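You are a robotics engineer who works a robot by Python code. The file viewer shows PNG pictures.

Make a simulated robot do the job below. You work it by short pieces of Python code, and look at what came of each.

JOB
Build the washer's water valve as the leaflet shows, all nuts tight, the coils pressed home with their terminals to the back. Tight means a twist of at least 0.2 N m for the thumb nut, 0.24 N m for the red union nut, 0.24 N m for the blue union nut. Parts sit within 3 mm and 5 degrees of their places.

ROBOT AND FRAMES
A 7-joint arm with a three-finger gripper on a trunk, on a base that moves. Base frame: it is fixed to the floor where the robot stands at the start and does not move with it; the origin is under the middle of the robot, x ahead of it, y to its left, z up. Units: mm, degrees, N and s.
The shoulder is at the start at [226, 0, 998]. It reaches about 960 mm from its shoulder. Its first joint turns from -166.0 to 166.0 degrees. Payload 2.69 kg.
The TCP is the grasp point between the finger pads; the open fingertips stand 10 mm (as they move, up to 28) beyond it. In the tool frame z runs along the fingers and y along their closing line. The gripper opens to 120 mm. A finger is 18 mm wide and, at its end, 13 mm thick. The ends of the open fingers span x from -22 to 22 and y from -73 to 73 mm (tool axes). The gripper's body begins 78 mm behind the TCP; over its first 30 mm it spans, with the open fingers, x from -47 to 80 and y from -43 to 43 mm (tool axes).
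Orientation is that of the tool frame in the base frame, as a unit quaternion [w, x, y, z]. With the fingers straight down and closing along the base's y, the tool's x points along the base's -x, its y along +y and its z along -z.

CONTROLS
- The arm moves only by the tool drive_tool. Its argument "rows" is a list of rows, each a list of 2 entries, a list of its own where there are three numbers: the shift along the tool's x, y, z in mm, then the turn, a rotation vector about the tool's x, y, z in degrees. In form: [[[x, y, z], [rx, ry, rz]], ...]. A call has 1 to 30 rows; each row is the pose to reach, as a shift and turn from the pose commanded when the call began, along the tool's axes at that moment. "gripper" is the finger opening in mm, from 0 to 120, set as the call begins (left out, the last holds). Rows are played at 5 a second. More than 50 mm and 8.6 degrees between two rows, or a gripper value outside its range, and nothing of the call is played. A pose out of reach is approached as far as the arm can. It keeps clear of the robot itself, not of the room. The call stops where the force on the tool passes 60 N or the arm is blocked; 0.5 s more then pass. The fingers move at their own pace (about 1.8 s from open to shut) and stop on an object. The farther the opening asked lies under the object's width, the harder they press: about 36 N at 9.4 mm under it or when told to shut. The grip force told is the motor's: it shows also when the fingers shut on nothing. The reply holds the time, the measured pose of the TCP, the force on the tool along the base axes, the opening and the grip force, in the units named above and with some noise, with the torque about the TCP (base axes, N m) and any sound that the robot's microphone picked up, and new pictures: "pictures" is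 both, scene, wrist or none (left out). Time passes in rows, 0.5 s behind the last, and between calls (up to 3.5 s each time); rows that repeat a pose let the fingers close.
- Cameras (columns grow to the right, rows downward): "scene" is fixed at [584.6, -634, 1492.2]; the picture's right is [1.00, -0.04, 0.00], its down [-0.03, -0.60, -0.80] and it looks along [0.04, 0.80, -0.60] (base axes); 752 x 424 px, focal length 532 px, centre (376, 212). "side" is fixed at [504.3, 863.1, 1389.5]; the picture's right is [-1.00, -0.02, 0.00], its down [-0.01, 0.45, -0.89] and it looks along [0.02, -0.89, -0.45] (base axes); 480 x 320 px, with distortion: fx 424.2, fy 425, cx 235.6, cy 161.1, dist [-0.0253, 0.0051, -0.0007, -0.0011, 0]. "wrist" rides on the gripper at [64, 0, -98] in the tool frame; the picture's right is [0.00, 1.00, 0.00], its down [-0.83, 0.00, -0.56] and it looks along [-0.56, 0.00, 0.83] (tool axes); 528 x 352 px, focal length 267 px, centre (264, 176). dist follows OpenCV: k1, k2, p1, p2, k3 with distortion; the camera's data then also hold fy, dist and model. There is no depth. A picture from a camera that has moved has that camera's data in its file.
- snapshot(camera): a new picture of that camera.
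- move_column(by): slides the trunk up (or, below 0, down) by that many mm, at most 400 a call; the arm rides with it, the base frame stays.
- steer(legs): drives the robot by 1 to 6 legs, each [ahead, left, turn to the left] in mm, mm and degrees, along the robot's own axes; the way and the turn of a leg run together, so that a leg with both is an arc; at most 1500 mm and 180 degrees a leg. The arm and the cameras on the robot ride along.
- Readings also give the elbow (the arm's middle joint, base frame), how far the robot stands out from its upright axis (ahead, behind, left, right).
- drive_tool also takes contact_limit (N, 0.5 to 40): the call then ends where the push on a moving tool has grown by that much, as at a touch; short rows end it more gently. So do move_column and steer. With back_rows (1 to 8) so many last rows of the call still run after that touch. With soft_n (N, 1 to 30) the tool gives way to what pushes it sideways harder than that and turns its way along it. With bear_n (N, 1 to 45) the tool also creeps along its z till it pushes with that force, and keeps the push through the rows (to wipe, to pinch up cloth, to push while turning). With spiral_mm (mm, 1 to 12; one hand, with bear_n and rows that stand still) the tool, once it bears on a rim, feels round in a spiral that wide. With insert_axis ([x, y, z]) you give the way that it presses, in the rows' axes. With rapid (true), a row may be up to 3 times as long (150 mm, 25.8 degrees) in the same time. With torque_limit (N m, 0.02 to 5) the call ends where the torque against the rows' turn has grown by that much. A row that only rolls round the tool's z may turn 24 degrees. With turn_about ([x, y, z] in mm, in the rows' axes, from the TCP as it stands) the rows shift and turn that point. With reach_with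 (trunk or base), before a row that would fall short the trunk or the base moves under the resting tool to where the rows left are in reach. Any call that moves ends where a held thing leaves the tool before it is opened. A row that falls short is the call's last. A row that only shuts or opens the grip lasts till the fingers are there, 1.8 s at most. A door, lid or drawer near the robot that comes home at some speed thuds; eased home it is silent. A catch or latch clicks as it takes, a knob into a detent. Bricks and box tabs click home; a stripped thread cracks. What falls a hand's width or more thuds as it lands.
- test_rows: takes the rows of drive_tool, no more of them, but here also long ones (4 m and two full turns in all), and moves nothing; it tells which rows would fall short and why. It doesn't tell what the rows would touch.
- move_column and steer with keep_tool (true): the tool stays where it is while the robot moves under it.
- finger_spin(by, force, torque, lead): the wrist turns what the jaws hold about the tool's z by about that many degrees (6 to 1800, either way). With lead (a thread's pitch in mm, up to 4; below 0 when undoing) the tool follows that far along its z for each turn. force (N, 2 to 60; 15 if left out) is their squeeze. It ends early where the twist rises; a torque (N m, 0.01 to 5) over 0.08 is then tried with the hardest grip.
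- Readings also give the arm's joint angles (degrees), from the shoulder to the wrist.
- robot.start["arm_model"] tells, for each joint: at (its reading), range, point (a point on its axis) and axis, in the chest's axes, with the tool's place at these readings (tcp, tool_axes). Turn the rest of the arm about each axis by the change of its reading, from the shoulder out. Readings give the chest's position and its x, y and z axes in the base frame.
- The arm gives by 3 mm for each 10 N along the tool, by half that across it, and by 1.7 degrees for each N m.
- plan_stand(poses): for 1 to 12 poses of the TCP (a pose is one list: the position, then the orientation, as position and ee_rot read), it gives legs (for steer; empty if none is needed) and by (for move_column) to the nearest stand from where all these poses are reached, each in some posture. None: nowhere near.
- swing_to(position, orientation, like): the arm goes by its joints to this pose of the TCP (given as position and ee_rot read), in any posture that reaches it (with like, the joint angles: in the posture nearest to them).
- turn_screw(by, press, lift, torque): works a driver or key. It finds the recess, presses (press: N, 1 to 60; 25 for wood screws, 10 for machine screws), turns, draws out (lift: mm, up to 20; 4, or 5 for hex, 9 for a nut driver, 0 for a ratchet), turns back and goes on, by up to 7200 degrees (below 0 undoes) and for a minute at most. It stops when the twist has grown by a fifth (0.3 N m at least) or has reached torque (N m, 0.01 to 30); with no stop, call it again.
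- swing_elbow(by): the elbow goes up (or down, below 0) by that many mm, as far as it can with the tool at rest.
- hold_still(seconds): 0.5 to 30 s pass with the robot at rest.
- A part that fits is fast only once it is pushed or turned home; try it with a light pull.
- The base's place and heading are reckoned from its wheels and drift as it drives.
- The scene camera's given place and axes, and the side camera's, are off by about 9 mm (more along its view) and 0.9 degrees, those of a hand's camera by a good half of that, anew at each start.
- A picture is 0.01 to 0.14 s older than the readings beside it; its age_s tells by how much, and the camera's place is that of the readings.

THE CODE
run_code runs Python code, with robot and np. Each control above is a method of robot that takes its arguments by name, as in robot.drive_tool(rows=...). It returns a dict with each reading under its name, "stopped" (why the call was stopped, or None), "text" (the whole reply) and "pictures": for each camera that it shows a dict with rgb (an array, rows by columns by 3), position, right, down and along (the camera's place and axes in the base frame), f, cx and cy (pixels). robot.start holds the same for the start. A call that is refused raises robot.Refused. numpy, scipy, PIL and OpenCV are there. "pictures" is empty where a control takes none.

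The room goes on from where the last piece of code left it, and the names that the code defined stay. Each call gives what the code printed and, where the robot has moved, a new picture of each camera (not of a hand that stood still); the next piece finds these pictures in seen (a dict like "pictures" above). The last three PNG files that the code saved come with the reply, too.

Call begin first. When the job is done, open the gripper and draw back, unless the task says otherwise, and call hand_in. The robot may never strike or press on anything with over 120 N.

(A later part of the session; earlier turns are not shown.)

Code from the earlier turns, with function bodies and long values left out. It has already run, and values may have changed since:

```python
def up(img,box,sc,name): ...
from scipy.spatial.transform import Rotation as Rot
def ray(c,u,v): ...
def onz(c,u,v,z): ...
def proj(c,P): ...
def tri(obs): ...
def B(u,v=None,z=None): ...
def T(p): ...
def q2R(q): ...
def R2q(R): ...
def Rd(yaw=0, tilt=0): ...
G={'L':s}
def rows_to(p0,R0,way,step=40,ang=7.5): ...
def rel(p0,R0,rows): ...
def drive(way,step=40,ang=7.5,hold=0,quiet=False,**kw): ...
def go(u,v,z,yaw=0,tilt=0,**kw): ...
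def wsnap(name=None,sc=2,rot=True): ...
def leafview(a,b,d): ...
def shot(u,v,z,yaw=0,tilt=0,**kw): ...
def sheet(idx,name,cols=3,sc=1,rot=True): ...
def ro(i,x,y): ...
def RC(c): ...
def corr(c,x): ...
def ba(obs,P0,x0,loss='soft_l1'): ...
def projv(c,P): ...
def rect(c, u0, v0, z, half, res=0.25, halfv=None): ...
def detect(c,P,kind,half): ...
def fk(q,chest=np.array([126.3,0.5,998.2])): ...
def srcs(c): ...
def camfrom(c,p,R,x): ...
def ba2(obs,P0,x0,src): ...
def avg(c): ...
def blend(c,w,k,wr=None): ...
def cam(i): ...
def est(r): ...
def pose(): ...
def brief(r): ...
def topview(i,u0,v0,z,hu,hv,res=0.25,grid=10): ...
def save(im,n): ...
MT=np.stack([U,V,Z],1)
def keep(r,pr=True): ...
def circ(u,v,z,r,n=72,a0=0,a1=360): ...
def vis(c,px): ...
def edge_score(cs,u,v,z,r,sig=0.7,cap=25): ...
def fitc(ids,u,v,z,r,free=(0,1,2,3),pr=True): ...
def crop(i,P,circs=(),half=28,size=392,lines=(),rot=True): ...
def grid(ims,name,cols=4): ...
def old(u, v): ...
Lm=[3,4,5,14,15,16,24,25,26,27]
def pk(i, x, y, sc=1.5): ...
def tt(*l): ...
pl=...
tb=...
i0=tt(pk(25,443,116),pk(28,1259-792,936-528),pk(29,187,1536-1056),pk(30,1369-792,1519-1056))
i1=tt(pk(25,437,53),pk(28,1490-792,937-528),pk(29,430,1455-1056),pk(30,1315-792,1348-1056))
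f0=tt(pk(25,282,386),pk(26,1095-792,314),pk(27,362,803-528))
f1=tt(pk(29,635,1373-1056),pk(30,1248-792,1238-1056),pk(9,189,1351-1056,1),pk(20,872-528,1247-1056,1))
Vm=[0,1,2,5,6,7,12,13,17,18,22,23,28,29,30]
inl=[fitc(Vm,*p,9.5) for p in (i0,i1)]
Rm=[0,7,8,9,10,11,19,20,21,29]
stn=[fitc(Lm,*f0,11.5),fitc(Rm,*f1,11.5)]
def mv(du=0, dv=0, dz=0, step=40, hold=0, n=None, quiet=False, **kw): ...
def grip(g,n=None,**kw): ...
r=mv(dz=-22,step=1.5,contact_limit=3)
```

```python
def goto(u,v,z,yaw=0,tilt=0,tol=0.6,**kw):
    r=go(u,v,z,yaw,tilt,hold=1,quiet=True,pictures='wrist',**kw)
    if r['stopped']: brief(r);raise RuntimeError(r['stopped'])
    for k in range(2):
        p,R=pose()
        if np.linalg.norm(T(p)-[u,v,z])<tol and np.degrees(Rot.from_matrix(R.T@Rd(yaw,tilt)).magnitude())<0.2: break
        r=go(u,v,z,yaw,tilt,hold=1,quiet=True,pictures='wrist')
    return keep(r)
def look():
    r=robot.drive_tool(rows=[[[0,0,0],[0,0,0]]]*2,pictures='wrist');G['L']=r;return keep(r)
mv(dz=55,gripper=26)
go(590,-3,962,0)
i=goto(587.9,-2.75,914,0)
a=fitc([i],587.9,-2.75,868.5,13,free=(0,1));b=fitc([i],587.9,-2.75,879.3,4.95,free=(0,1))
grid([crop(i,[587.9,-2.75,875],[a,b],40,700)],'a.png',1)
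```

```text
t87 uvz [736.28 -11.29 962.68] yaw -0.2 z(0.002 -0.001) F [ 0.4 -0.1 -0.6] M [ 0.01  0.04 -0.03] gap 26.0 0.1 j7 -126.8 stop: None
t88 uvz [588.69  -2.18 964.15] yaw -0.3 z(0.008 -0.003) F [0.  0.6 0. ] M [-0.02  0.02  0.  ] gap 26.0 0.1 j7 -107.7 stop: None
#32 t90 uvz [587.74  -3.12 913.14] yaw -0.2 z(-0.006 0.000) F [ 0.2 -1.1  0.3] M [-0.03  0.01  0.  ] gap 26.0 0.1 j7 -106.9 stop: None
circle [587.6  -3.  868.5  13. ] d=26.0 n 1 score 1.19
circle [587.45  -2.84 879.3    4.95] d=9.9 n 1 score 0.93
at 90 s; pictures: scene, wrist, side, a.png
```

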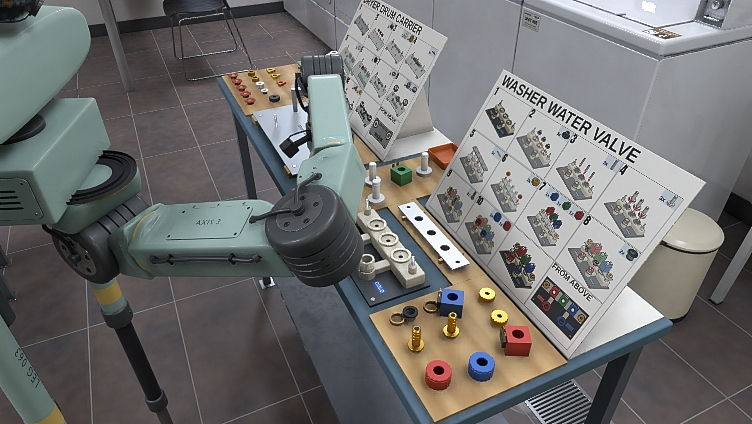

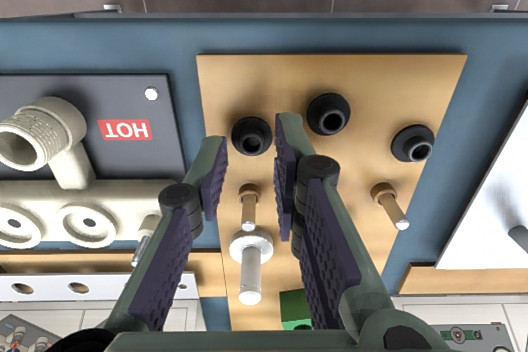

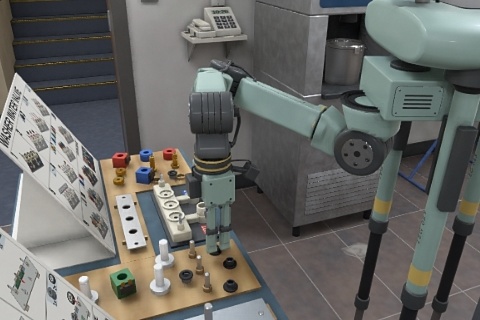

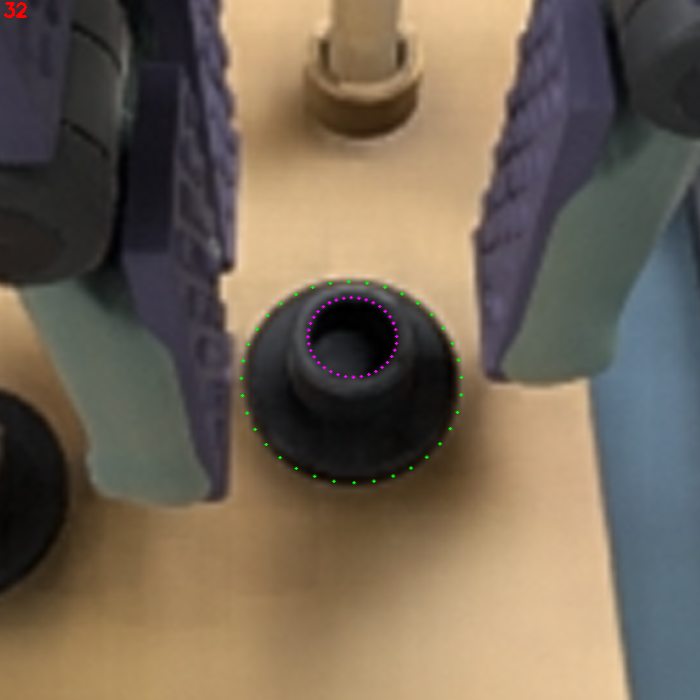

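```python
r=go(587.6,-2.9,899.3,0,step=5,hold=1,contact_limit=4)
r=grip(8,4,pictures='wrist');i0=keep(r)
r=mv(dz=12,step=6,hold=1,pictures='wrist');i1=keep(r)
def tcp(i): return T(cam(i)['p'])
grid([crop(i,tcp(i)-[0,0,26],[(*(tcp(i)-[0,0,30.8]),13),(*(tcp(i)-[0,0,20]),4.95)],30,700) for i in (i0,i1)],'a.png',2)
```

```text
t91 uvz [587.59  -0.67 899.39] yaw 0.3 z(0.003 -0.002) F [ 0.2 -0.1  0.1] M [-0.01  0.01 -0.01] gap 26.0 0.1 j7 -106.6 stop: None
t92 uvz [587.62  -0.89 899.41] yaw 0.2 z(0.006 0.005) F [-1.1  1.  -0.6] M [-0.03  0.04 -0.03] gap 12.3 14.2 j7 -106.6 stop: None
#33 t92 uvz [587.62  -0.89 899.41] yaw 0.2 z(0.006 0.005) F [-1.1  1.  -0.6] M [-0.03  0.04 -0.03] gap 12.3 14.2 j7 -106.6 stop: None
t93 uvz [588.52  -2.69 910.49] yaw 0.2 z(0.007 0.006) F [ 0.2  0.2 -0.4] M [ 0.    0.03 -0.01] gap 12.3 14.6 j7 -107.1 stop: None
#34 t93 uvz [588.52  -2.69 910.49] yaw 0.2 z(0.007 0.006) F [ 0.2  0.2 -0.4] M [ 0.    0.03 -0.01] gap 12.3 14.6 j7 -107.1 stop: None
at 93 s; pictures: scene, wrist, side, a.png
```

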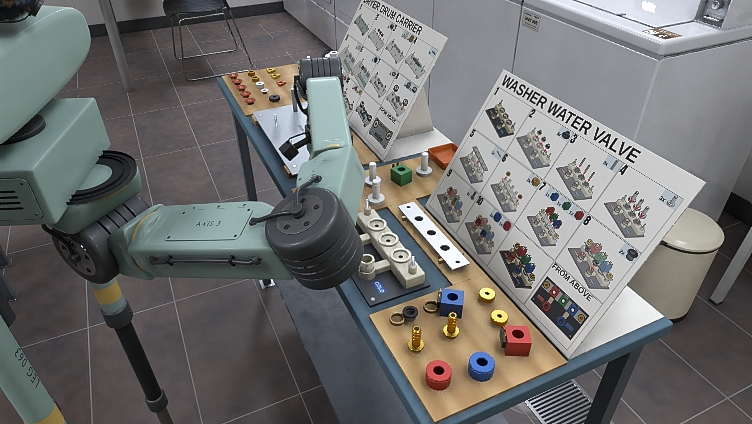

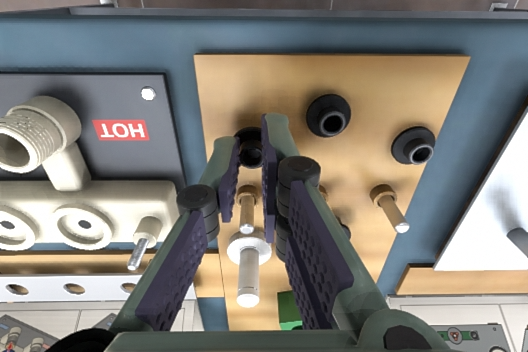

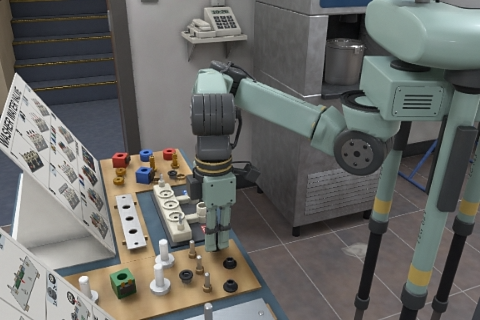

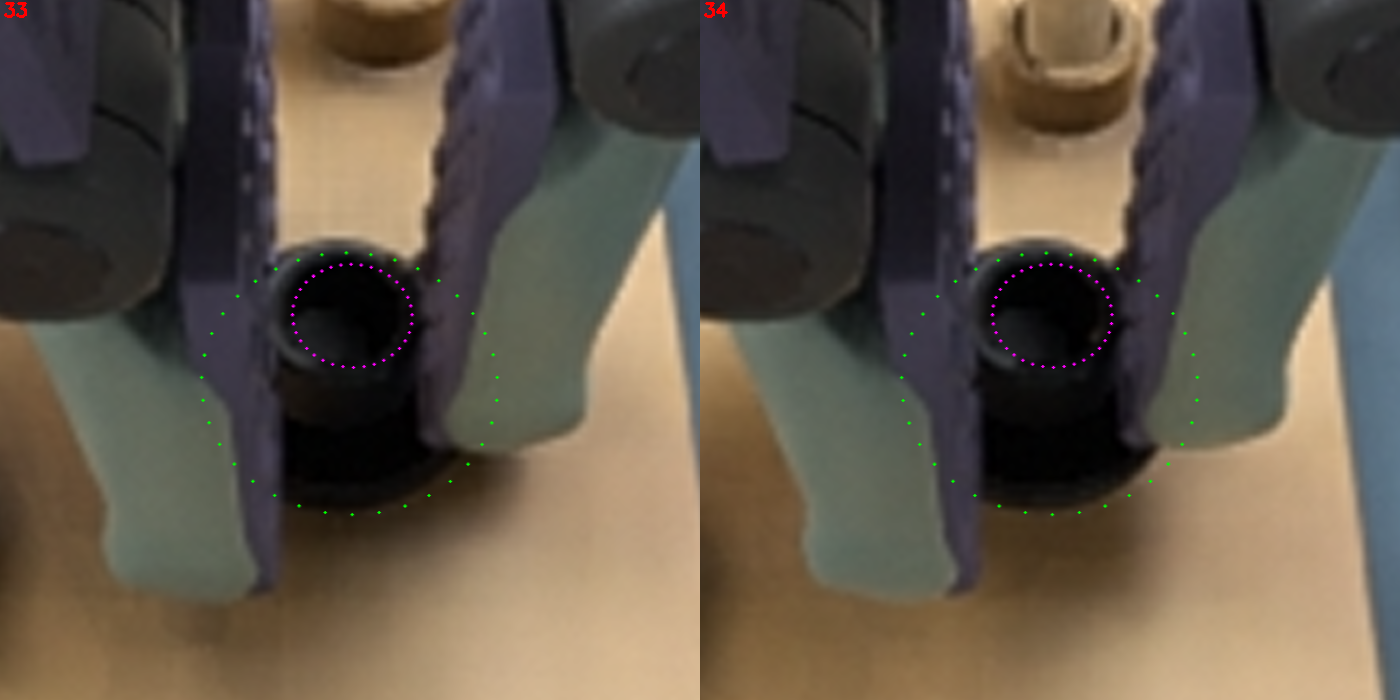

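```python
mv(dz=45,hold=1)
def lg(r):
    p,R=est(r);z=MT.T@R[:,2];x=MT.T@R[:,0]
    print(T(p),'tilt',np.degrees(z[:2]),'yaw %.2f'%np.degrees(np.arctan2(-x[1],-x[0])),r['joint angles'])
for k in range(5):
    r=mv(0,0,0,hold=3,quiet=True,pictures='wrist');lg(r)
for d in [(0,0,-14),(0,0,14),(0,0,-14),(0,0,14),(0,-5,0),(0,5,0),(5,0,0),(-5,0,0)]:
    print(d);r=mv(*d,step=5,hold=1,quiet=True,pictures='wrist');lg(r)
    r=mv(0,0,0,hold=3,quiet=True,pictures='wrist');lg(r)
```

```text
t94 uvz [587.    -1.29 954.38] yaw 0.2 z(0.006 0.004) F [-0.1 -0.4 -0.7] M [-0.01 -0.04  0.02] gap 12.3 14.5 j7 -107.7 stop: None
[587.45  -1.   953.86] tilt [0.32 0.3 ] yaw 0.27 [29.6, 106.2, -68.5, 118.4, -65.4, 99.8, -107.7]
[587.44  -1.02 953.86] tilt [0.32 0.3 ] yaw 0.27 [29.6, 106.2, -68.5, 118.4, -65.4, 99.8, -107.7]
[587.44  -1.03 953.86] tilt [0.32 0.3 ] yaw 0.27 [29.6, 106.2, -68.5, 118.4, -65.4, 99.8, -107.7]
[587.44  -1.03 953.86] tilt [0.32 0.3 ] yaw 0.27 [29.6, 106.2, -68.5, 118.4, -65.4, 99.8, -107.7]
[587.44  -1.02 953.86] tilt [0.32 0.3 ] yaw 0.27 [29.6, 106.2, -68.5, 118.4, -65.4, 99.8, -107.7]
(0, 0, -14)
[587.89  -0.71 942.09] tilt [0.34 0.32] yaw 0.19 [29.7, 105.4, -69.7, 119.3, -66.6, 98.9, -107.4]
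[587.88  -0.71 942.11] tilt [0.34 0.32] yaw 0.26 [29.7, 105.4, -69.7, 119.3, -66.6, 98.9, -107.5]
(0, 0, 14)
[587.47  -1.01 956.02] tilt [0.36 0.37] yaw 0.27 [29.6, 106.3, -68.2, 118.2, -65.2, 100.0, -107.7]
[587.4   -1.29 955.93] tilt [0.31 0.29] yaw 0.27 [29.6, 106.3, -68.2, 118.2, -65.2, 100.1, -107.7]
(0, 0, -14)
[587.52  -0.89 942.25] tilt [0.3  0.36] yaw 0.25 [29.7, 105.3, -69.6, 119.3, -66.6, 99.0, -107.4]
[587.51  -0.95 942.61] tilt [0.35 0.3 ] yaw 0.25 [29.7, 105.4, -69.6, 119.3, -66.6, 99.0, -107.4]
(0, 0, 14)
[587.85  -2.15 955.96] tilt [0.4  0.28] yaw 0.29 [29.9, 106.7, -68.5, 118.2, -65.1, 99.6, -108.1]
[587.88  -2.15 955.91] tilt [0.37 0.29] yaw 0.22 [29.9, 106.7, -68.5, 118.2, -65.1, 99.6, -108.0]
(0, -5, 0)
[587.96  -7.28 955.8 ] tilt [0.34 0.36] yaw 0.25 [30.7, 106.4, -68.3, 118.4, -65.1, 99.8, -108.6]
[587.87  -6.74 955.78] tilt [0.32 0.36] yaw 0.30 [30.6, 106.4, -68.3, 118.4, -65.1, 99.8, -108.6]
(0, 5, 0)
[588.1   -1.43 955.04] tilt [0.33 0.28] yaw 0.26 [29.8, 106.7, -68.6, 118.2, -65.1, 99.6, -108.0]
[588.1   -1.3  955.43] tilt [0.38 0.32] yaw 0.28 [29.8, 106.7, -68.5, 118.2, -65.1, 99.6, -108.0]
(5, 0, 0)
[592.91  -1.73 955.56] tilt [0.28 0.34] yaw 0.16 [29.5, 106.6, -68.9, 117.3, -65.4, 99.7, -108.5]
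[592.97  -1.72 955.54] tilt [0.28 0.34] yaw 0.16 [29.5, 106.6, -68.9, 117.3, -65.4, 99.7, -108.5]
(-5, 0, 0)
[588.27  -1.49 955.69] tilt [0.42 0.31] yaw 0.28 [29.8, 106.6, -68.5, 118.2, -65.2, 99.6, -108.0]
[587.97  -1.39 955.72] tilt [0.33 0.32] yaw 0.29 [29.8, 106.6, -68.5, 118.2, -65.1, 99.6, -108.0]
at 112 s; pictures: scene, wrist, side
```

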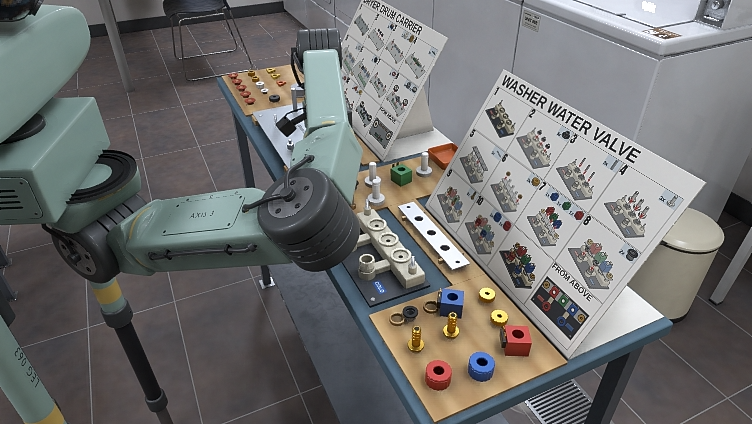

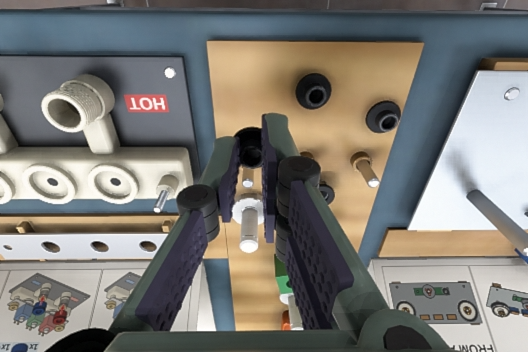

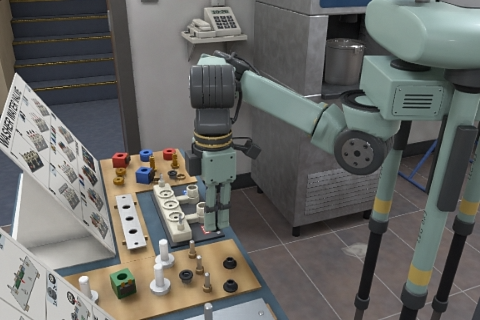

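```python
def settle(u,v,z,yaw=0,tilt=0,tol=0.45,n=4,R=None):
    Rt=Rd(yaw,tilt) if R is None else R
    for k in range(n):
        p,Rn=pose();ea=np.degrees(Rot.from_matrix(Rn.T@Rt).magnitude())
        if np.linalg.norm(T(p)-[u,v,z])<tol and ea<0.2 and 'wrist' in G['L'].get('pictures',{}): break
        r=drive([(B(u,v,z),Rt if ea>0.12 else Rn)],step=5,hold=1,quiet=True,pictures='wrist')
        if r['stopped']: brief(r);raise RuntimeError(r['stopped'])
    return keep(G['L'])
def goto(u,v,z,yaw=0,tilt=0,tol=0.45,**kw):
    r=go(u,v,z,yaw,tilt,hold=1,quiet=True,pictures='wrist',**kw)
    if r['stopped']: brief(r);raise RuntimeError(r['stopped'])
    return settle(u,v,z,yaw,tilt,tol)
def inhand(i,xyz):  # tool-frame point -> table frame for picture i
    c=cam(i);return T(c['p']+c['Rt']@np.array(xyz,float))
def tohand(i,P):
    c=cam(i);return c['Rt'].T@(B(P)-c['p'])
h=fitc([i1],*inhand(i1,[0,0.7,20]),4.9,free=(0,1));print(tohand(i1,h[:3]))
SEAT=[np.array([638.1,v]) for v in (-108.5,-156.5,-204.5)]
mv(dz=22,quiet=True)
go(638,-109.2,977,0,quiet=True)
i=goto(637.9,-109.2,933,0)
def dcheck(i,k,hz=20):
    h=fitc([i],*inhand(i,[0,0.7,hz]),4.9,free=(0,1))
    ss=[fitc([i],*SEAT[j],889.9,3.6,free=(0,1)) for j in range(3) if j>k]
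    return crop(i,[*SEAT[k],900],[h,(*SEAT[k],894.7,13.5),(*SEAT[k],894.7,17.8),(*h[:2],h[2]-12.5,12.6)],32,700)
grid([dcheck(i,0)],'a.png',1)
```

```text
circle [591.25  -2.43 890.49   4.9 ] d=9.8 n 1 score 0.74
[-2.59  0.13 20.02]
#35 t117 uvz [ 637.65 -109.44  933.11] yaw 0.0 z(-0.004 -0.003) F [-0.7 -0.2  0.4] M [-0.03  0.01  0.  ] gap 12.3 14.3 j7 -126.3 stop: None
circle [ 640.19 -109.06  913.11    4.9 ] d=9.8 n 1 score 0.54
circle [ 637.34 -156.35  889.9     3.6 ] d=7.2 n 1 score 1.93
circle [ 637.34 -204.22  889.9     3.6 ] d=7.2 n 1 score 1.94
at 117 s; pictures: scene, wrist, side, a.png
```

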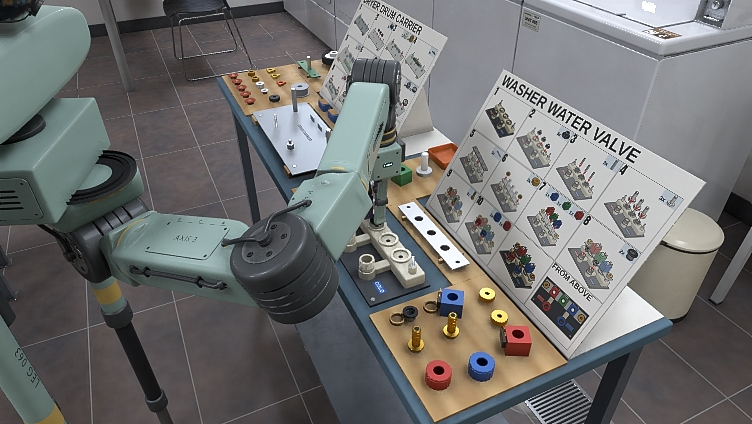

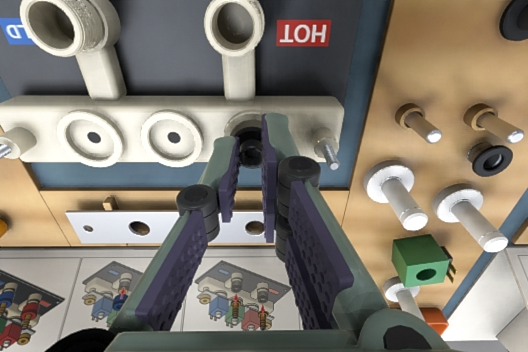

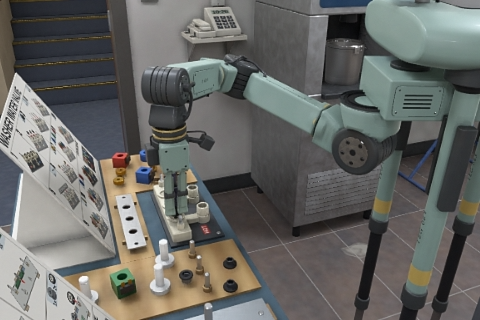

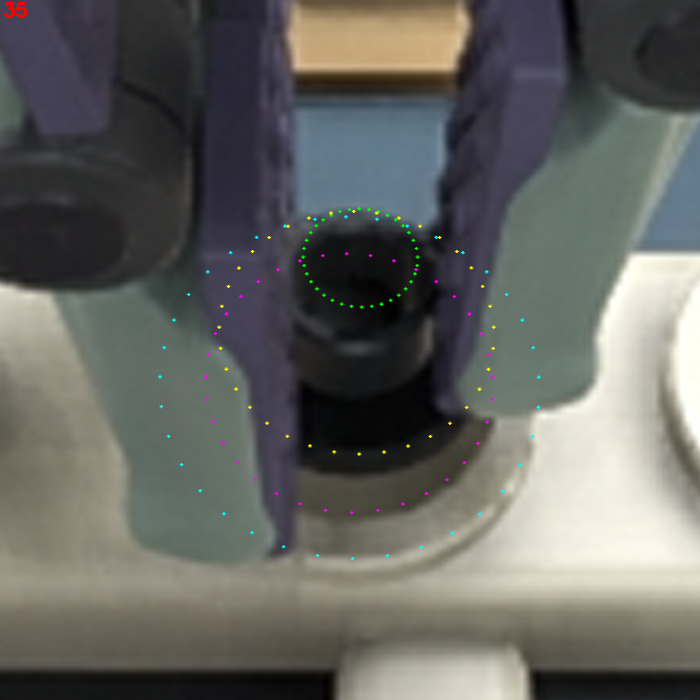

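```python
r=mv(-0.4,0.55,-3.5,hold=1,pictures='wrist');i=keep(r,False)
ss=[fitc([i],*SEAT[j],889.9,3.6,free=(0,1)) for j in (1,2)]
r=mv(dz=-10,step=1,contact_limit=3,pictures='wrist');j=keep(r,False)
def dcrop(i,k,off=(-0.3,0.7)):
    h=inhand(i,[*off,20]);b=inhand(i,[*off,32.5])
    return crop(i,[*SEAT[k],898],[(*h,4.9),(*SEAT[k],894.7,13.5),(*b,12.6)],32,700)
grid([dcrop(i,0),dcrop(j,0)],'a.png',2)
```

```text
t118 uvz [ 636.57 -108.82  929.25] yaw 0.1 z(-0.004 -0.003) F [ 0.3 -0.2 -1. ] M [0.04 0.   0.  ] gap 12.3 14.4 j7 -126.1 stop: None
circle [ 637.54 -156.35  889.9     3.6 ] d=7.2 n 1 score 1.91
circle [ 637.54 -204.3   889.9     3.6 ] d=7.2 n 1 score 1.91
t119 uvz [ 636.99 -109.02  927.42] yaw 0.1 z(-0.003 -0.002) F [1.1 0.5 0. ] M [-0.01 -0.02  0.01] gap 12.3 14.1 j7 -126.1 stop: stopped in row 5: the force on the tool changed by as much as was asked; the commanded pose now lies on the row's line, as far along as the tool got
at 119 s; pictures: scene, wrist, side, a.png
```

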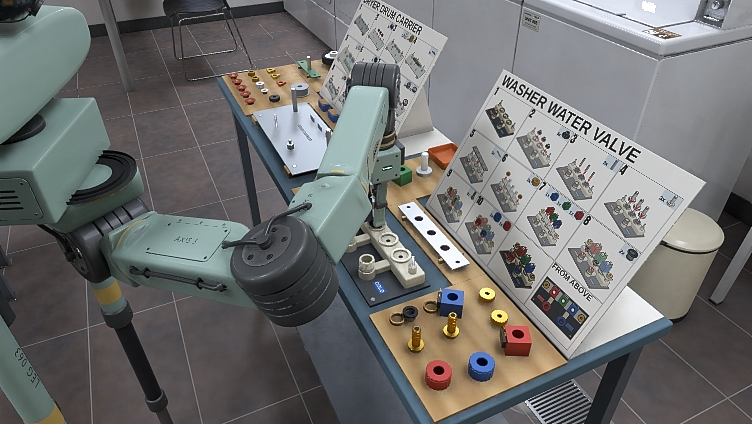

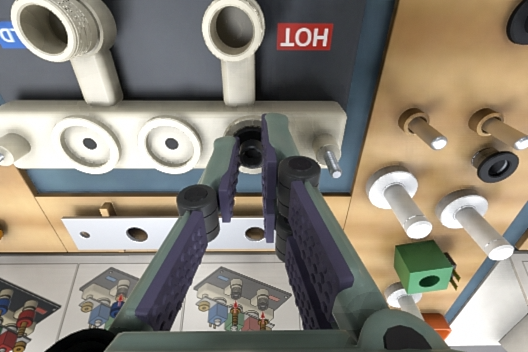

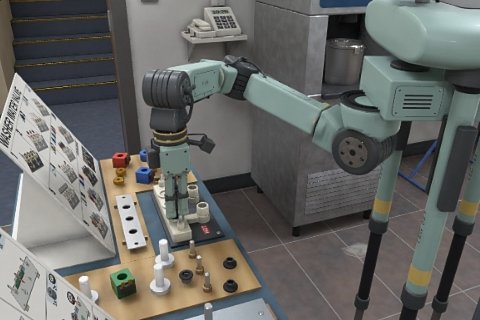

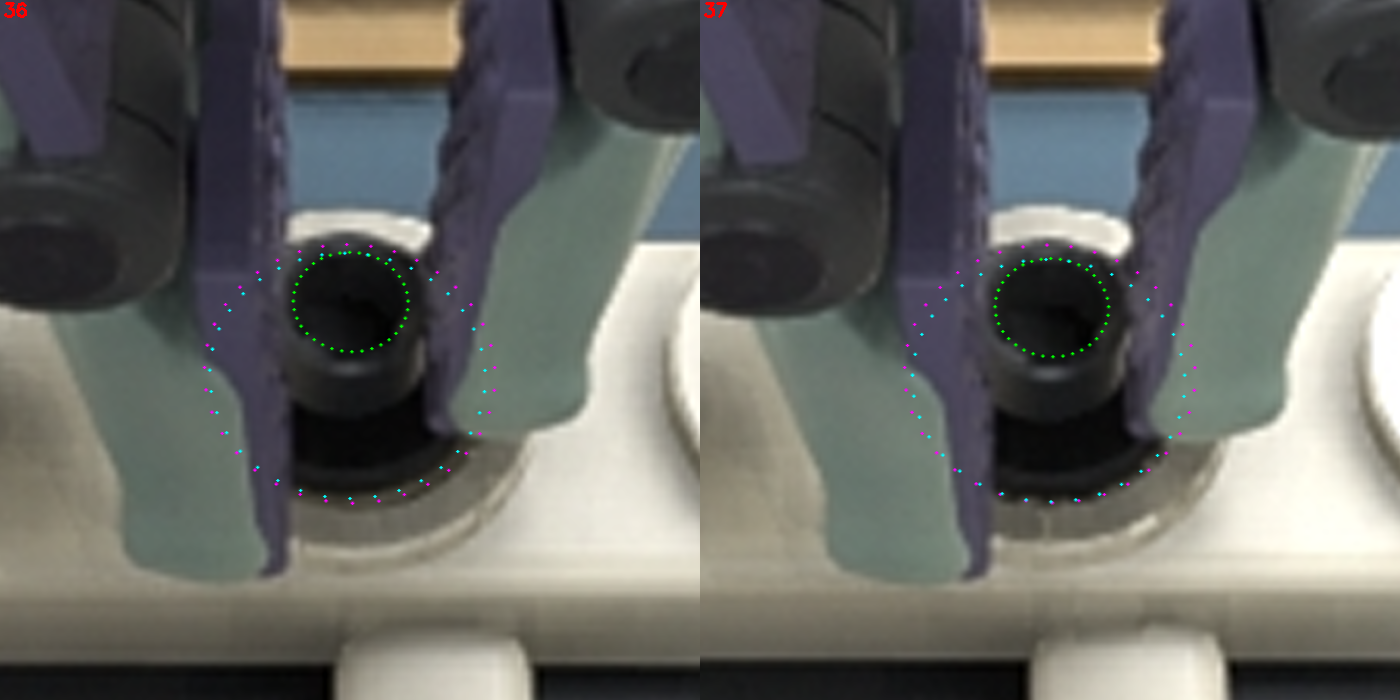

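```python
mv(0.8,0,1.5,hold=1)
r=mv(dz=-9,step=0.75,contact_limit=3,pictures='wrist');j=keep(r,False)
ss=[fitc([j],*SEAT[k],889.9,3.6,free=(0,1)) for k in (1,2)]
grid([dcrop(j,0)],'a.png',1)
```

```text
t120 uvz [ 637.89 -109.51  928.28] yaw 0.1 z(-0.003 -0.002) F [-0.1 -0.7 -0.6] M [0.02 0.01 0.01] gap 12.3 14.5 j7 -126.3 stop: None
t122 uvz [ 638.52 -109.    923.01] yaw 0.0 z(-0.003 -0.002) F [-0.4  0.4  1. ] M [-0.01  0.02  0.01] gap 12.3 13.7 j7 -126.1 stop: stopped in row 12: the force on the tool changed by as much as was asked; the commanded pose now lies on the row's line, as far along as the tool got
circle [ 638.08 -155.89  889.9     3.6 ] d=7.2 n 1 score 1.90
circle [ 638.01 -203.6   889.9     3.6 ] d=7.2 n 1 score 1.91
at 122 s; pictures: scene, wrist, side, a.png
```

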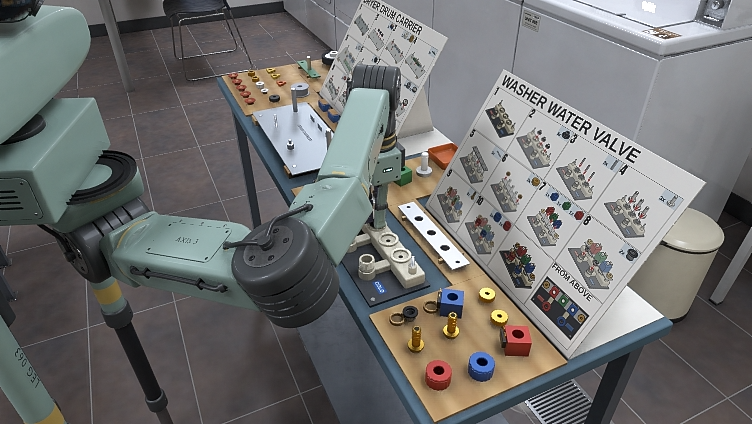

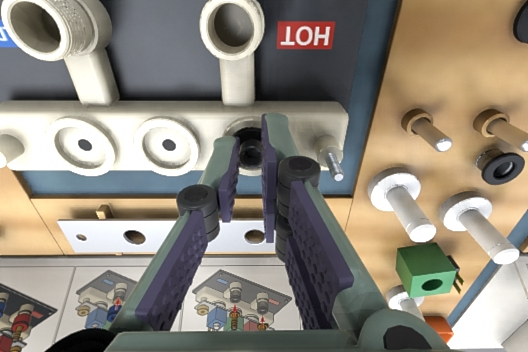

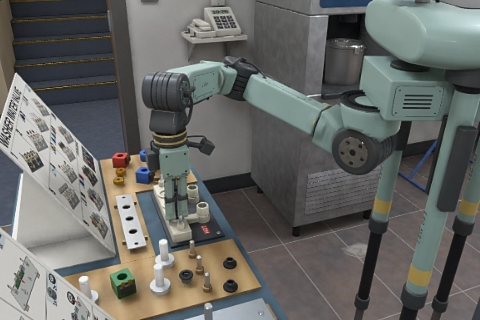

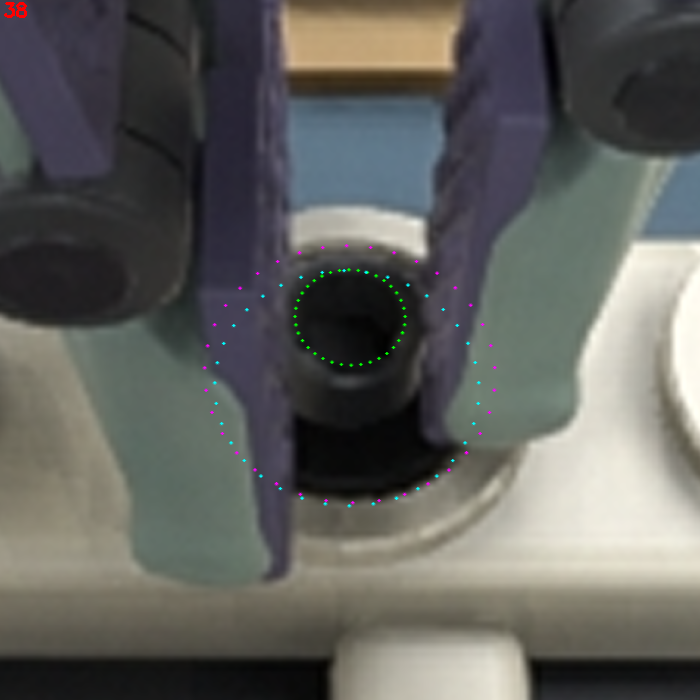

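```python
grip(22,3)
r=mv(dz=22,step=8,hold=1,pictures='wrist');j=keep(r,False)
h=fitc([j],*SEAT[0],902.5,4.9,free=(0,1))
ims=[crop(j,[*SEAT[0],898],[h,(*SEAT[0],894.7,13.5)],28,520)]
mv(dz=30,quiet=True,gripper=26)
def pick_dia(u,v):
    go(u,v,975,0,quiet=True)
    i=goto(u,v,914,0)
    a=fitc([i],u,v,868.5,13,free=(0,1))
    goto(u,v,899.4,0,step=5,contact_limit=4)
    r=grip(8,4,pictures='wrist');i0=keep(r,False)
    r=mv(dz=12,step=6,hold=1,pictures='wrist');i1=keep(r,False)
    return i,i0,i1
i,i0,i1=pick_dia(574.1,42.25)
def hcrop(i,circs,zc,half=25,size=520):
    return crop(i,inhand(i,[0,0,zc]),[(*inhand(i,c[:3]),c[3]) for c in circs],half,size)
ims+=[hcrop(k,[(-0.3,0.7,20,4.9),(-0.3,0.7,32.5,12.6)],25) for k in (i0,i1)]
grid(ims,'a.png',3)
```

```text
t123 uvz [ 638.4  -108.98  923.17] yaw 0.0 z(-0.003 -0.002) F [-1.3  0.2 -0.5] M [ 0.01 -0.01  0.01] gap 21.5 0.0 j7 -126.1 stop: None
t124 uvz [ 637.66 -109.44  945.45] yaw 0.2 z(-0.004 -0.003) F [-0.3 -0.3  0.3] M [0.01 0.04 0.01] gap 21.5 0.0 j7 -126.6 stop: None
circle [ 638.2  -108.17  902.5     4.9 ] d=9.8 n 1 score 0.85
#40 t130 uvz [574.68  42.65 913.25] yaw 0.4 z(0.000 -0.001) F [-0.9  0.   0.4] M [ 0.    0.   -0.02] gap 25.6 0.0 j7 -102.3 stop: None
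circle [567.96  44.29 868.5   13.  ] d=26.0 n 1 score 0.31
#41 t133 uvz [574.    42.26 899.41] yaw -0.1 z(-0.001 -0.002) F [ 0.2  0.6 -0.5] M [-0.01  0.01  0.  ] gap 25.6 0.2 j7 -101.4 stop: None
t135 uvz [574.4   42.3  899.54] yaw 0.1 z(0.002 0.001) F [-0.1 -0.3 -0.2] M [-0.01 -0.01  0.  ] gap 7.5 0.1 j7 -101.6 stop: None
t136 uvz [574.19  42.81 911.21] yaw 0.1 z(0.003 0.002) F [-0.1  0.2 -0.1] M [ 0.03 -0.06  0.02] gap 7.5 0.1 j7 -101.9 stop: None
at 136 s; pictures: scene, wrist, side, a.png
```

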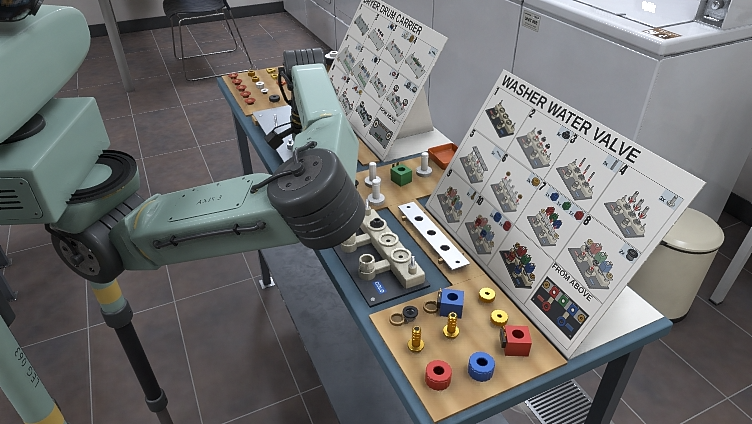

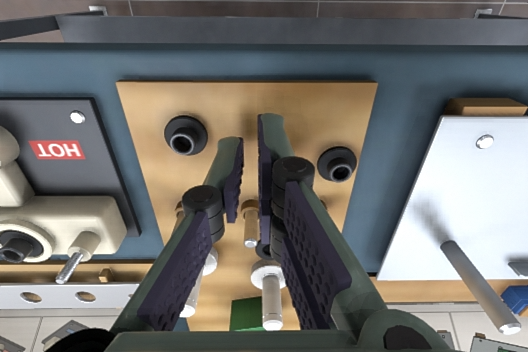

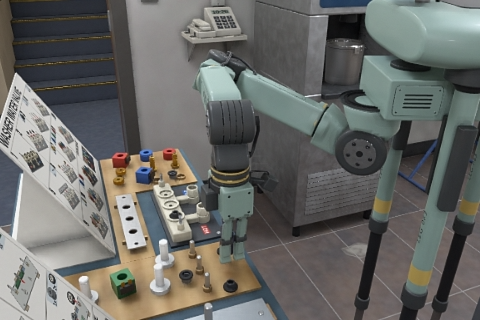

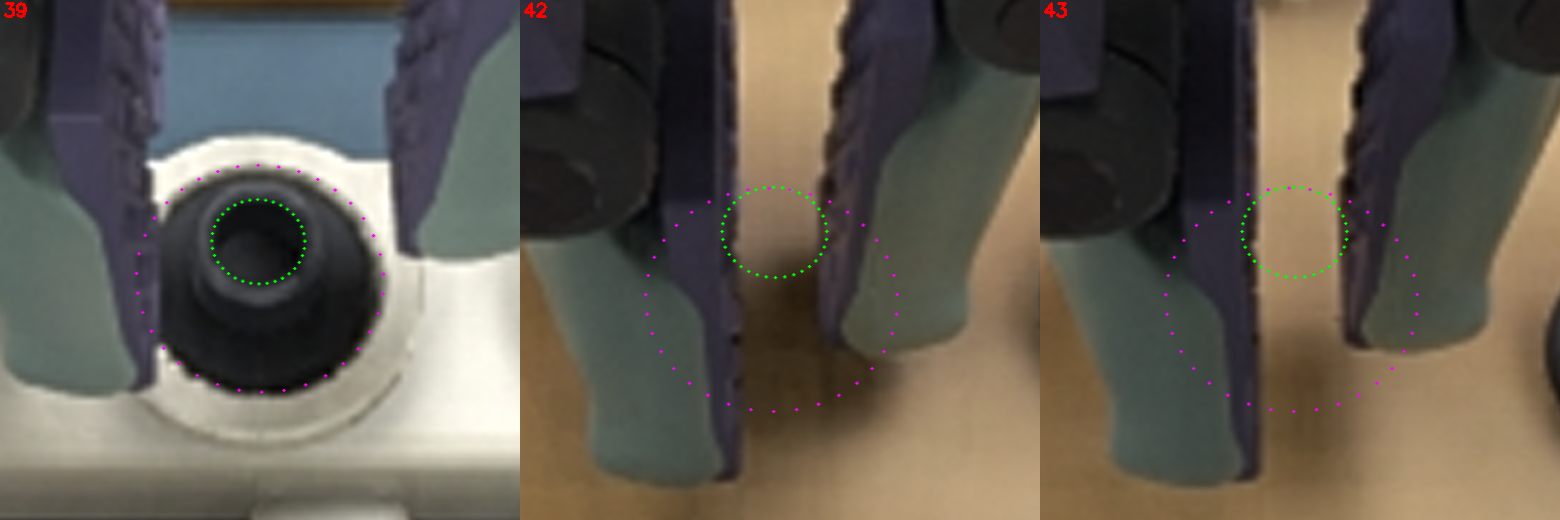

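```python
sheet([34,35,38,39,40,41],'a.png',3,1)
a=onz(cam(43),185,135,868.5);print(T(a));fitc([40,41,42,43],*T(a),13,free=(0,1))
for k in (35,38,39):
    print(k,proj(cam(k),B(574,42,870)),proj(cam(k),a))
print(G['L']['text'])
```

```text
[572.42   3.44 868.5 ]
circle [572.65   3.85 868.5   13.  ] d=26.0 n 4 score 1.08
35 [529.33  15.08] [458.39  11.03]
38 [545.73  14.07] [470.24   9.79]
39 [511.51  14.43] [445.38  10.47]
clock: 135.5
position: [518.3, 250.3, 912.1]
ee_rot: [0.001, -0.187, 0.982, 0.001]
contact_force: [-0.2, 0.1, -0.1]
moment: [0.05, -0.04, 0.02]
finger_gap: 7.5
grip_force: 0.1
joint angles: [24.8, 108.9, -75.8, 121.8, -66.7, 91.4, -101.9]
elbow: [546.9, -112.6, 1123.7]
joints allow a turn about the tool's z of: [280.0, -70.0]
trunk travel left (down, up): [-576.0, 38.0]
robot x, y, heading: [0.6, -0.2, 0.0]
stands out: [615.0, 306.0, 306.0, 306.0]
chest position: [126.3, 0.8, 999.3]
chest axes: [[1.0, 0.0, 0.0], [0.0, 1.0, -0.0001], [0.0, 0.0001, 1.0]]
at 136 s; pictures: a.png
```

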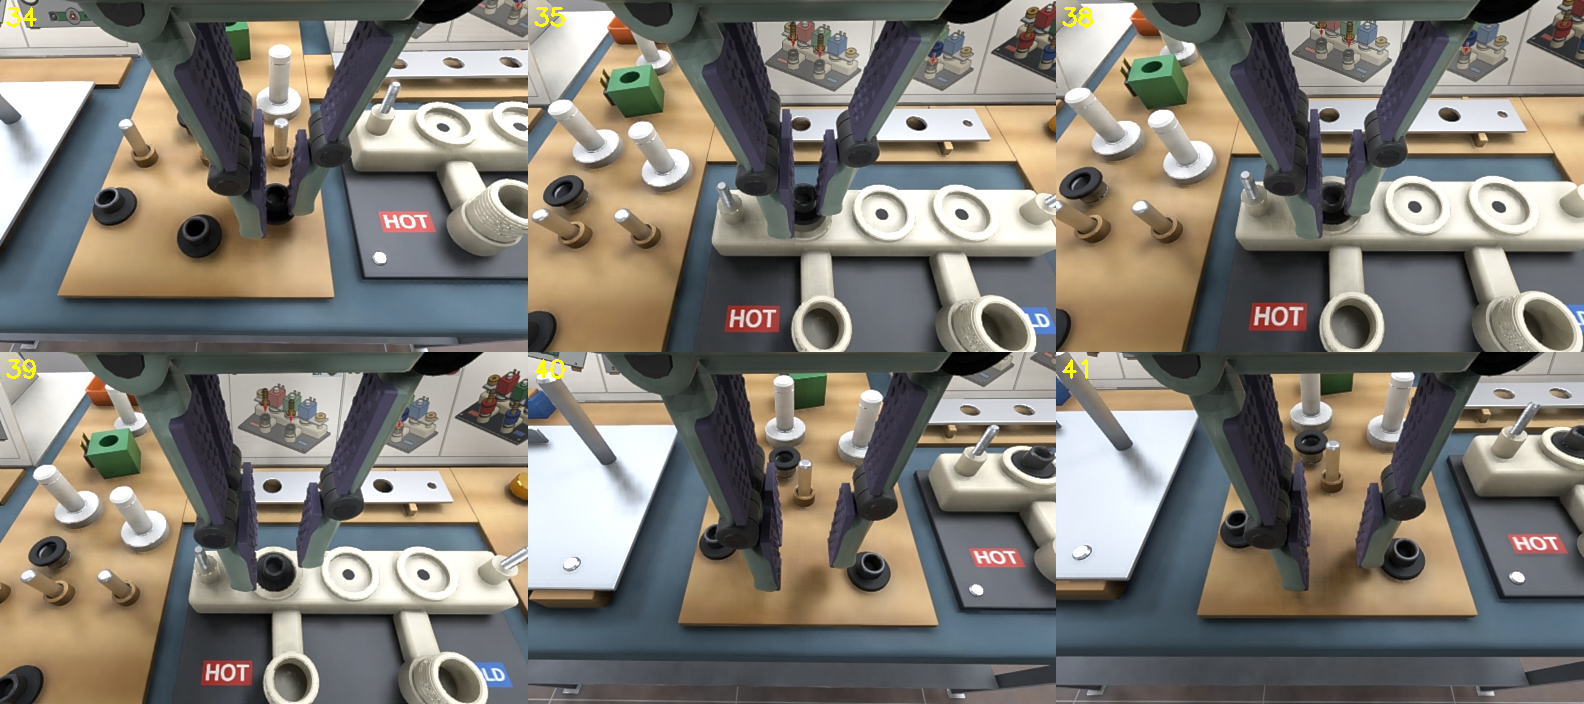

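```python
def pick_dia(u,v):
    i=goto(u,v,914,0)
    a=fitc([i],u,v,868.5,13,free=(0,1))
    if np.hypot(a[0]-u,a[1]-v)>1.5: raise RuntimeError('not there')
    i=goto(u,v,899.4,0,step=5,contact_limit=4)
    r=grip(8,4,pictures='wrist');i0=keep(r,False)
    assert r['finger_gap']>10
    r=mv(dz=12,step=6,hold=1,pictures='wrist');i1=keep(r,False)
    return i,i0,i1
mv(dz=15,gripper=26,hold=3)
go(572.65,3.85,926,0,quiet=True)
i,i0,i1=pick_dia(572.65,3.85)
grid([hcrop(k,[(-0.3,0.7,20,4.9),(-0.3,0.7,32.5,12.6)],25) for k in (i,i0,i1)],'a.png',3)
```

```text
t136 uvz [573.51  42.48 926.33] yaw 0.1 z(0.003 0.002) F [-0.  -0.1  0.3] M [ 0.03 -0.01  0.01] gap 25.7 0.1 j7 -102.3 stop: None
#44 t140 uvz [572.89   3.84 913.89] yaw 0.1 z(-0.000 -0.001) F [ 0.1 -0.2 -0.2] M [ 0.   -0.02 -0.01] gap 25.7 0.0 j7 -105.8 stop: None
circle [572.87   3.45 868.5   13.  ] d=26.0 n 1 score 1.21
#45 t141 uvz [572.63   3.64 899.69] yaw 0.1 z(0.001 -0.002) F [ 0.4  0.2 -0.1] M [0.   0.   0.01] gap 25.7 0.1 j7 -105.4 stop: None
t142 uvz [572.64   3.64 899.72] yaw 0.1 z(0.001 -0.002) F [ 0.9 -0.1 -0.2] M [ 0.02 -0.03  0.02] gap 12.8 16.1 j7 -105.4 stop: None
t143 uvz [573.17   2.77 911.49] yaw 0.1 z(0.002 -0.001) F [0.1 0.9 0.2] M [-0.01 -0.03 -0.02] gap 12.8 16.5 j7 -105.8 stop: None
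at 143 s; pictures: scene, wrist, side, a.png
```

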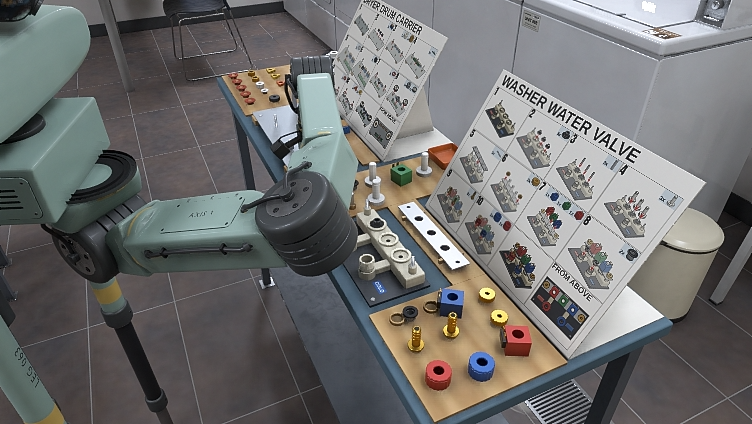

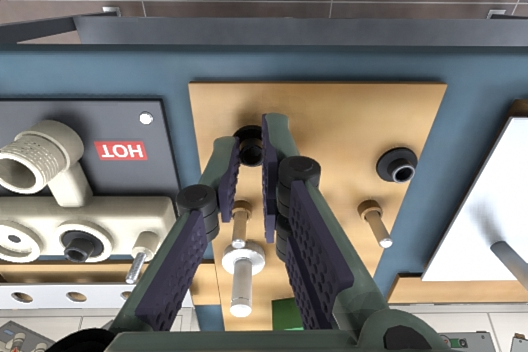

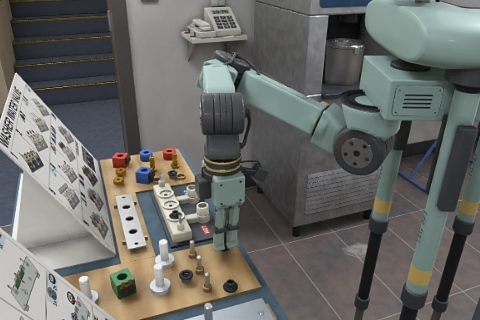

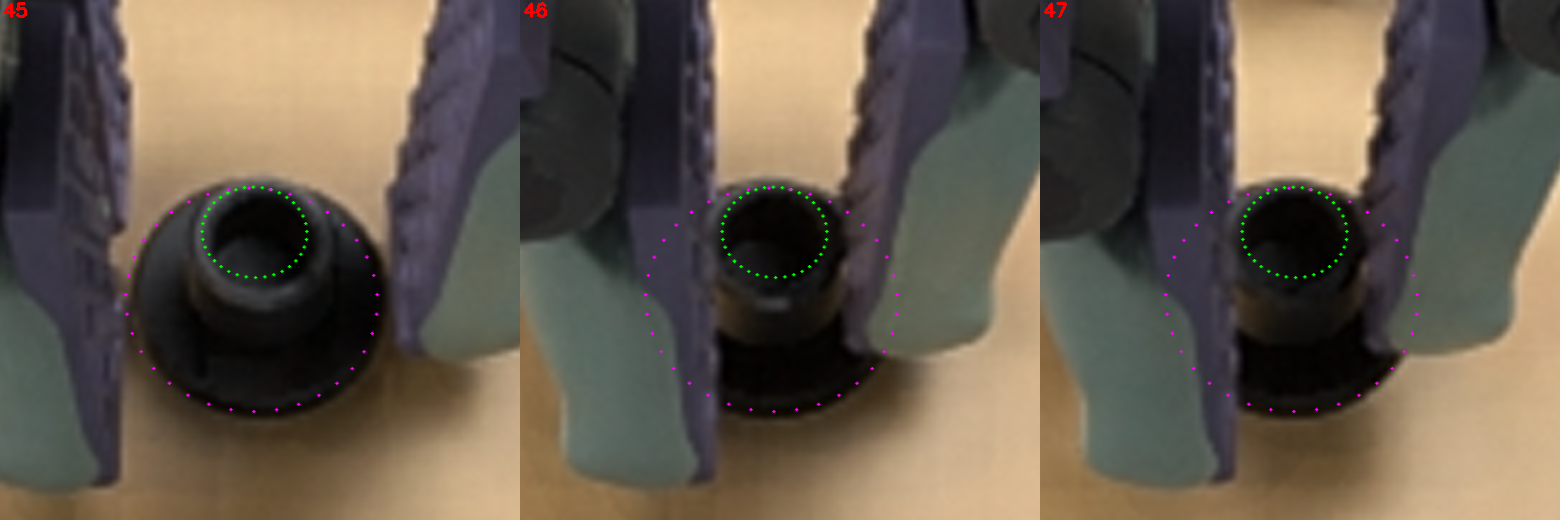

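```python
def Z_(): return T(pose()[0])[2]
def insert(zseat,zrim,offs=((0,0),(0.7,0),(-0.7,0),(0,0.7),(0,-0.7),(0.8,0.8),(-0.8,-0.8),(0.8,-0.8),(-0.8,0.8)),lim=3,step=0.8,tol=1.3):
    prev=np.zeros(2)
    for k,o in enumerate(offs):
        if k:
            d=np.array(o)-prev;prev=np.array(o,float)
            mv(0,0,max(1.2,zrim+1.2-Z_()),quiet=True);mv(d[0],d[1],0,quiet=True)
        dz=zseat-3-Z_()
        r=mv(dz=dz,n=int(min(30,np.ceil(abs(dz)/step))),contact_limit=lim,pictures='wrist')
        if Z_()<zseat+tol: print('seated at try',k);return keep(r,False)
    raise RuntimeError('not seated')
mv(dz=64,quiet=True)
go(638.4,-157.1,975,0,quiet=True)
go(638.4,-157.1,936,0,quiet=True)
i=goto(638.4,-157.1,930,0,step=5)
fitc([i],*SEAT[2],889.9,3.6,free=(0,1))
j=insert(923.2,927.7)
grid([dcrop(i,1,(0.3,0.6)),dcrop(j,1,(0.3,0.6))],'a.png',2)
```

```text
#48 t149 uvz [ 638.69 -156.09  930.48] yaw 0.1 z(0.003 -0.008) F [0.4 0.6 0.6] M [0.   0.   0.02] gap 12.8 16.8 j7 -133.4 stop: None
circle [ 638.06 -204.27  889.9     3.6 ] d=7.2 n 1 score 1.91
t151 uvz [ 638.76 -156.61  929.64] yaw 0.0 z(0.004 -0.008) F [-1.  -0.6  0.4] M [-0.03  0.01 -0.01] gap 12.8 16.9 j7 -133.3 stop: stopped in row 5: the force on the tool changed by as much as was asked; the commanded pose now lies on the row's line, as far along as the tool got
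t153 uvz [ 639.44 -156.93  930.46] yaw 0.1 z(0.004 -0.008) F [-0.2 -0.8 -0.1] M [-0.01  0.02 -0.01] gap 12.8 16.8 j7 -133.5 stop: stopped in row 2: the force on the tool changed by as much as was asked; the commanded pose now lies on the row's line, as far along as the tool got
t157 uvz [ 637.75 -157.78  925.21] yaw 0.1 z(0.003 -0.008) F [-0.7 -0.4  0.7] M [0.   0.01 0.01] gap 12.8 17.6 j7 -133.3 stop: stopped in row 12: the force on the tool changed by as much as was asked; the commanded pose now lies on the row's line, as far along as the tool got
t159 uvz [ 638.34 -156.25  926.35] yaw 0.1 z(0.002 -0.008) F [-1.  -0.3  0.2] M [-0.02  0.01 -0.02] gap 12.8 16.6 j7 -133.2 stop: stopped in row 6: the force on the tool changed by as much as was asked; the commanded pose now lies on the row's line, as far along as the tool got
t162 uvz [ 638.32 -157.24  926.41] yaw 0.0 z(0.003 -0.008) F [-0.3  1.  -0.5] M [0.04 0.01 0.04] gap 12.8 16.7 j7 -133.3 stop: stopped in row 7: the force on the tool changed by as much as was asked; the commanded pose now lies on the row's line, as far along as the tool got
t164 uvz [ 638.81 -156.88  927.61] yaw 0.0 z(-0.002 -0.011) F [-1.5 -0.6  0.1] M [0.01 0.02 0.01] gap 12.8 16.6 j7 -133.3 stop: stopped in row 4: the force on the tool changed by as much as was asked; the commanded pose now lies on the row's line, as far along as the tool got
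t166 uvz [ 638.07 -157.93  929.21] yaw 0.0 z(-0.002 -0.010) F [ 0.4 -0.5  0.7] M [-0.01  0.01  0.03] gap 12.8 16.8 j7 -133.4 stop: stopped in row 3: the force on the tool changed by as much as was asked; the commanded pose now lies on the row's line, as far along as the tool got
t168 uvz [ 639.32 -157.52  930.06] yaw 0.0 z(-0.001 -0.010) F [-0.6  0.1  0. ] M [0.04 0.01 0.02] gap 12.8 16.9 j7 -133.5 stop: stopped in row 3: the force on the tool changed by as much as was asked; the commanded pose now lies on the row's line, as far along as the tool got
t172 uvz [ 638.08 -156.15  925.65] yaw 0.1 z(-0.001 -0.011) F [ 0.1 -0.5  0.8] M [0.02 0.02 0.  ] gap 12.8 16.7 j7 -133.1 stop: stopped in row 9: the force on the tool changed by as much as was asked; the commanded pose now lies on the row's line, as far along as the tool got
Traceback (most recent call last):
  File "code32", line 18, in <module>
    j=insert(923.2,927.7)
  File "code32", line 12, in insert
    raise RuntimeError('not seated')
RuntimeError: not seated
at 172 s; pictures: scene, wrist, side
```

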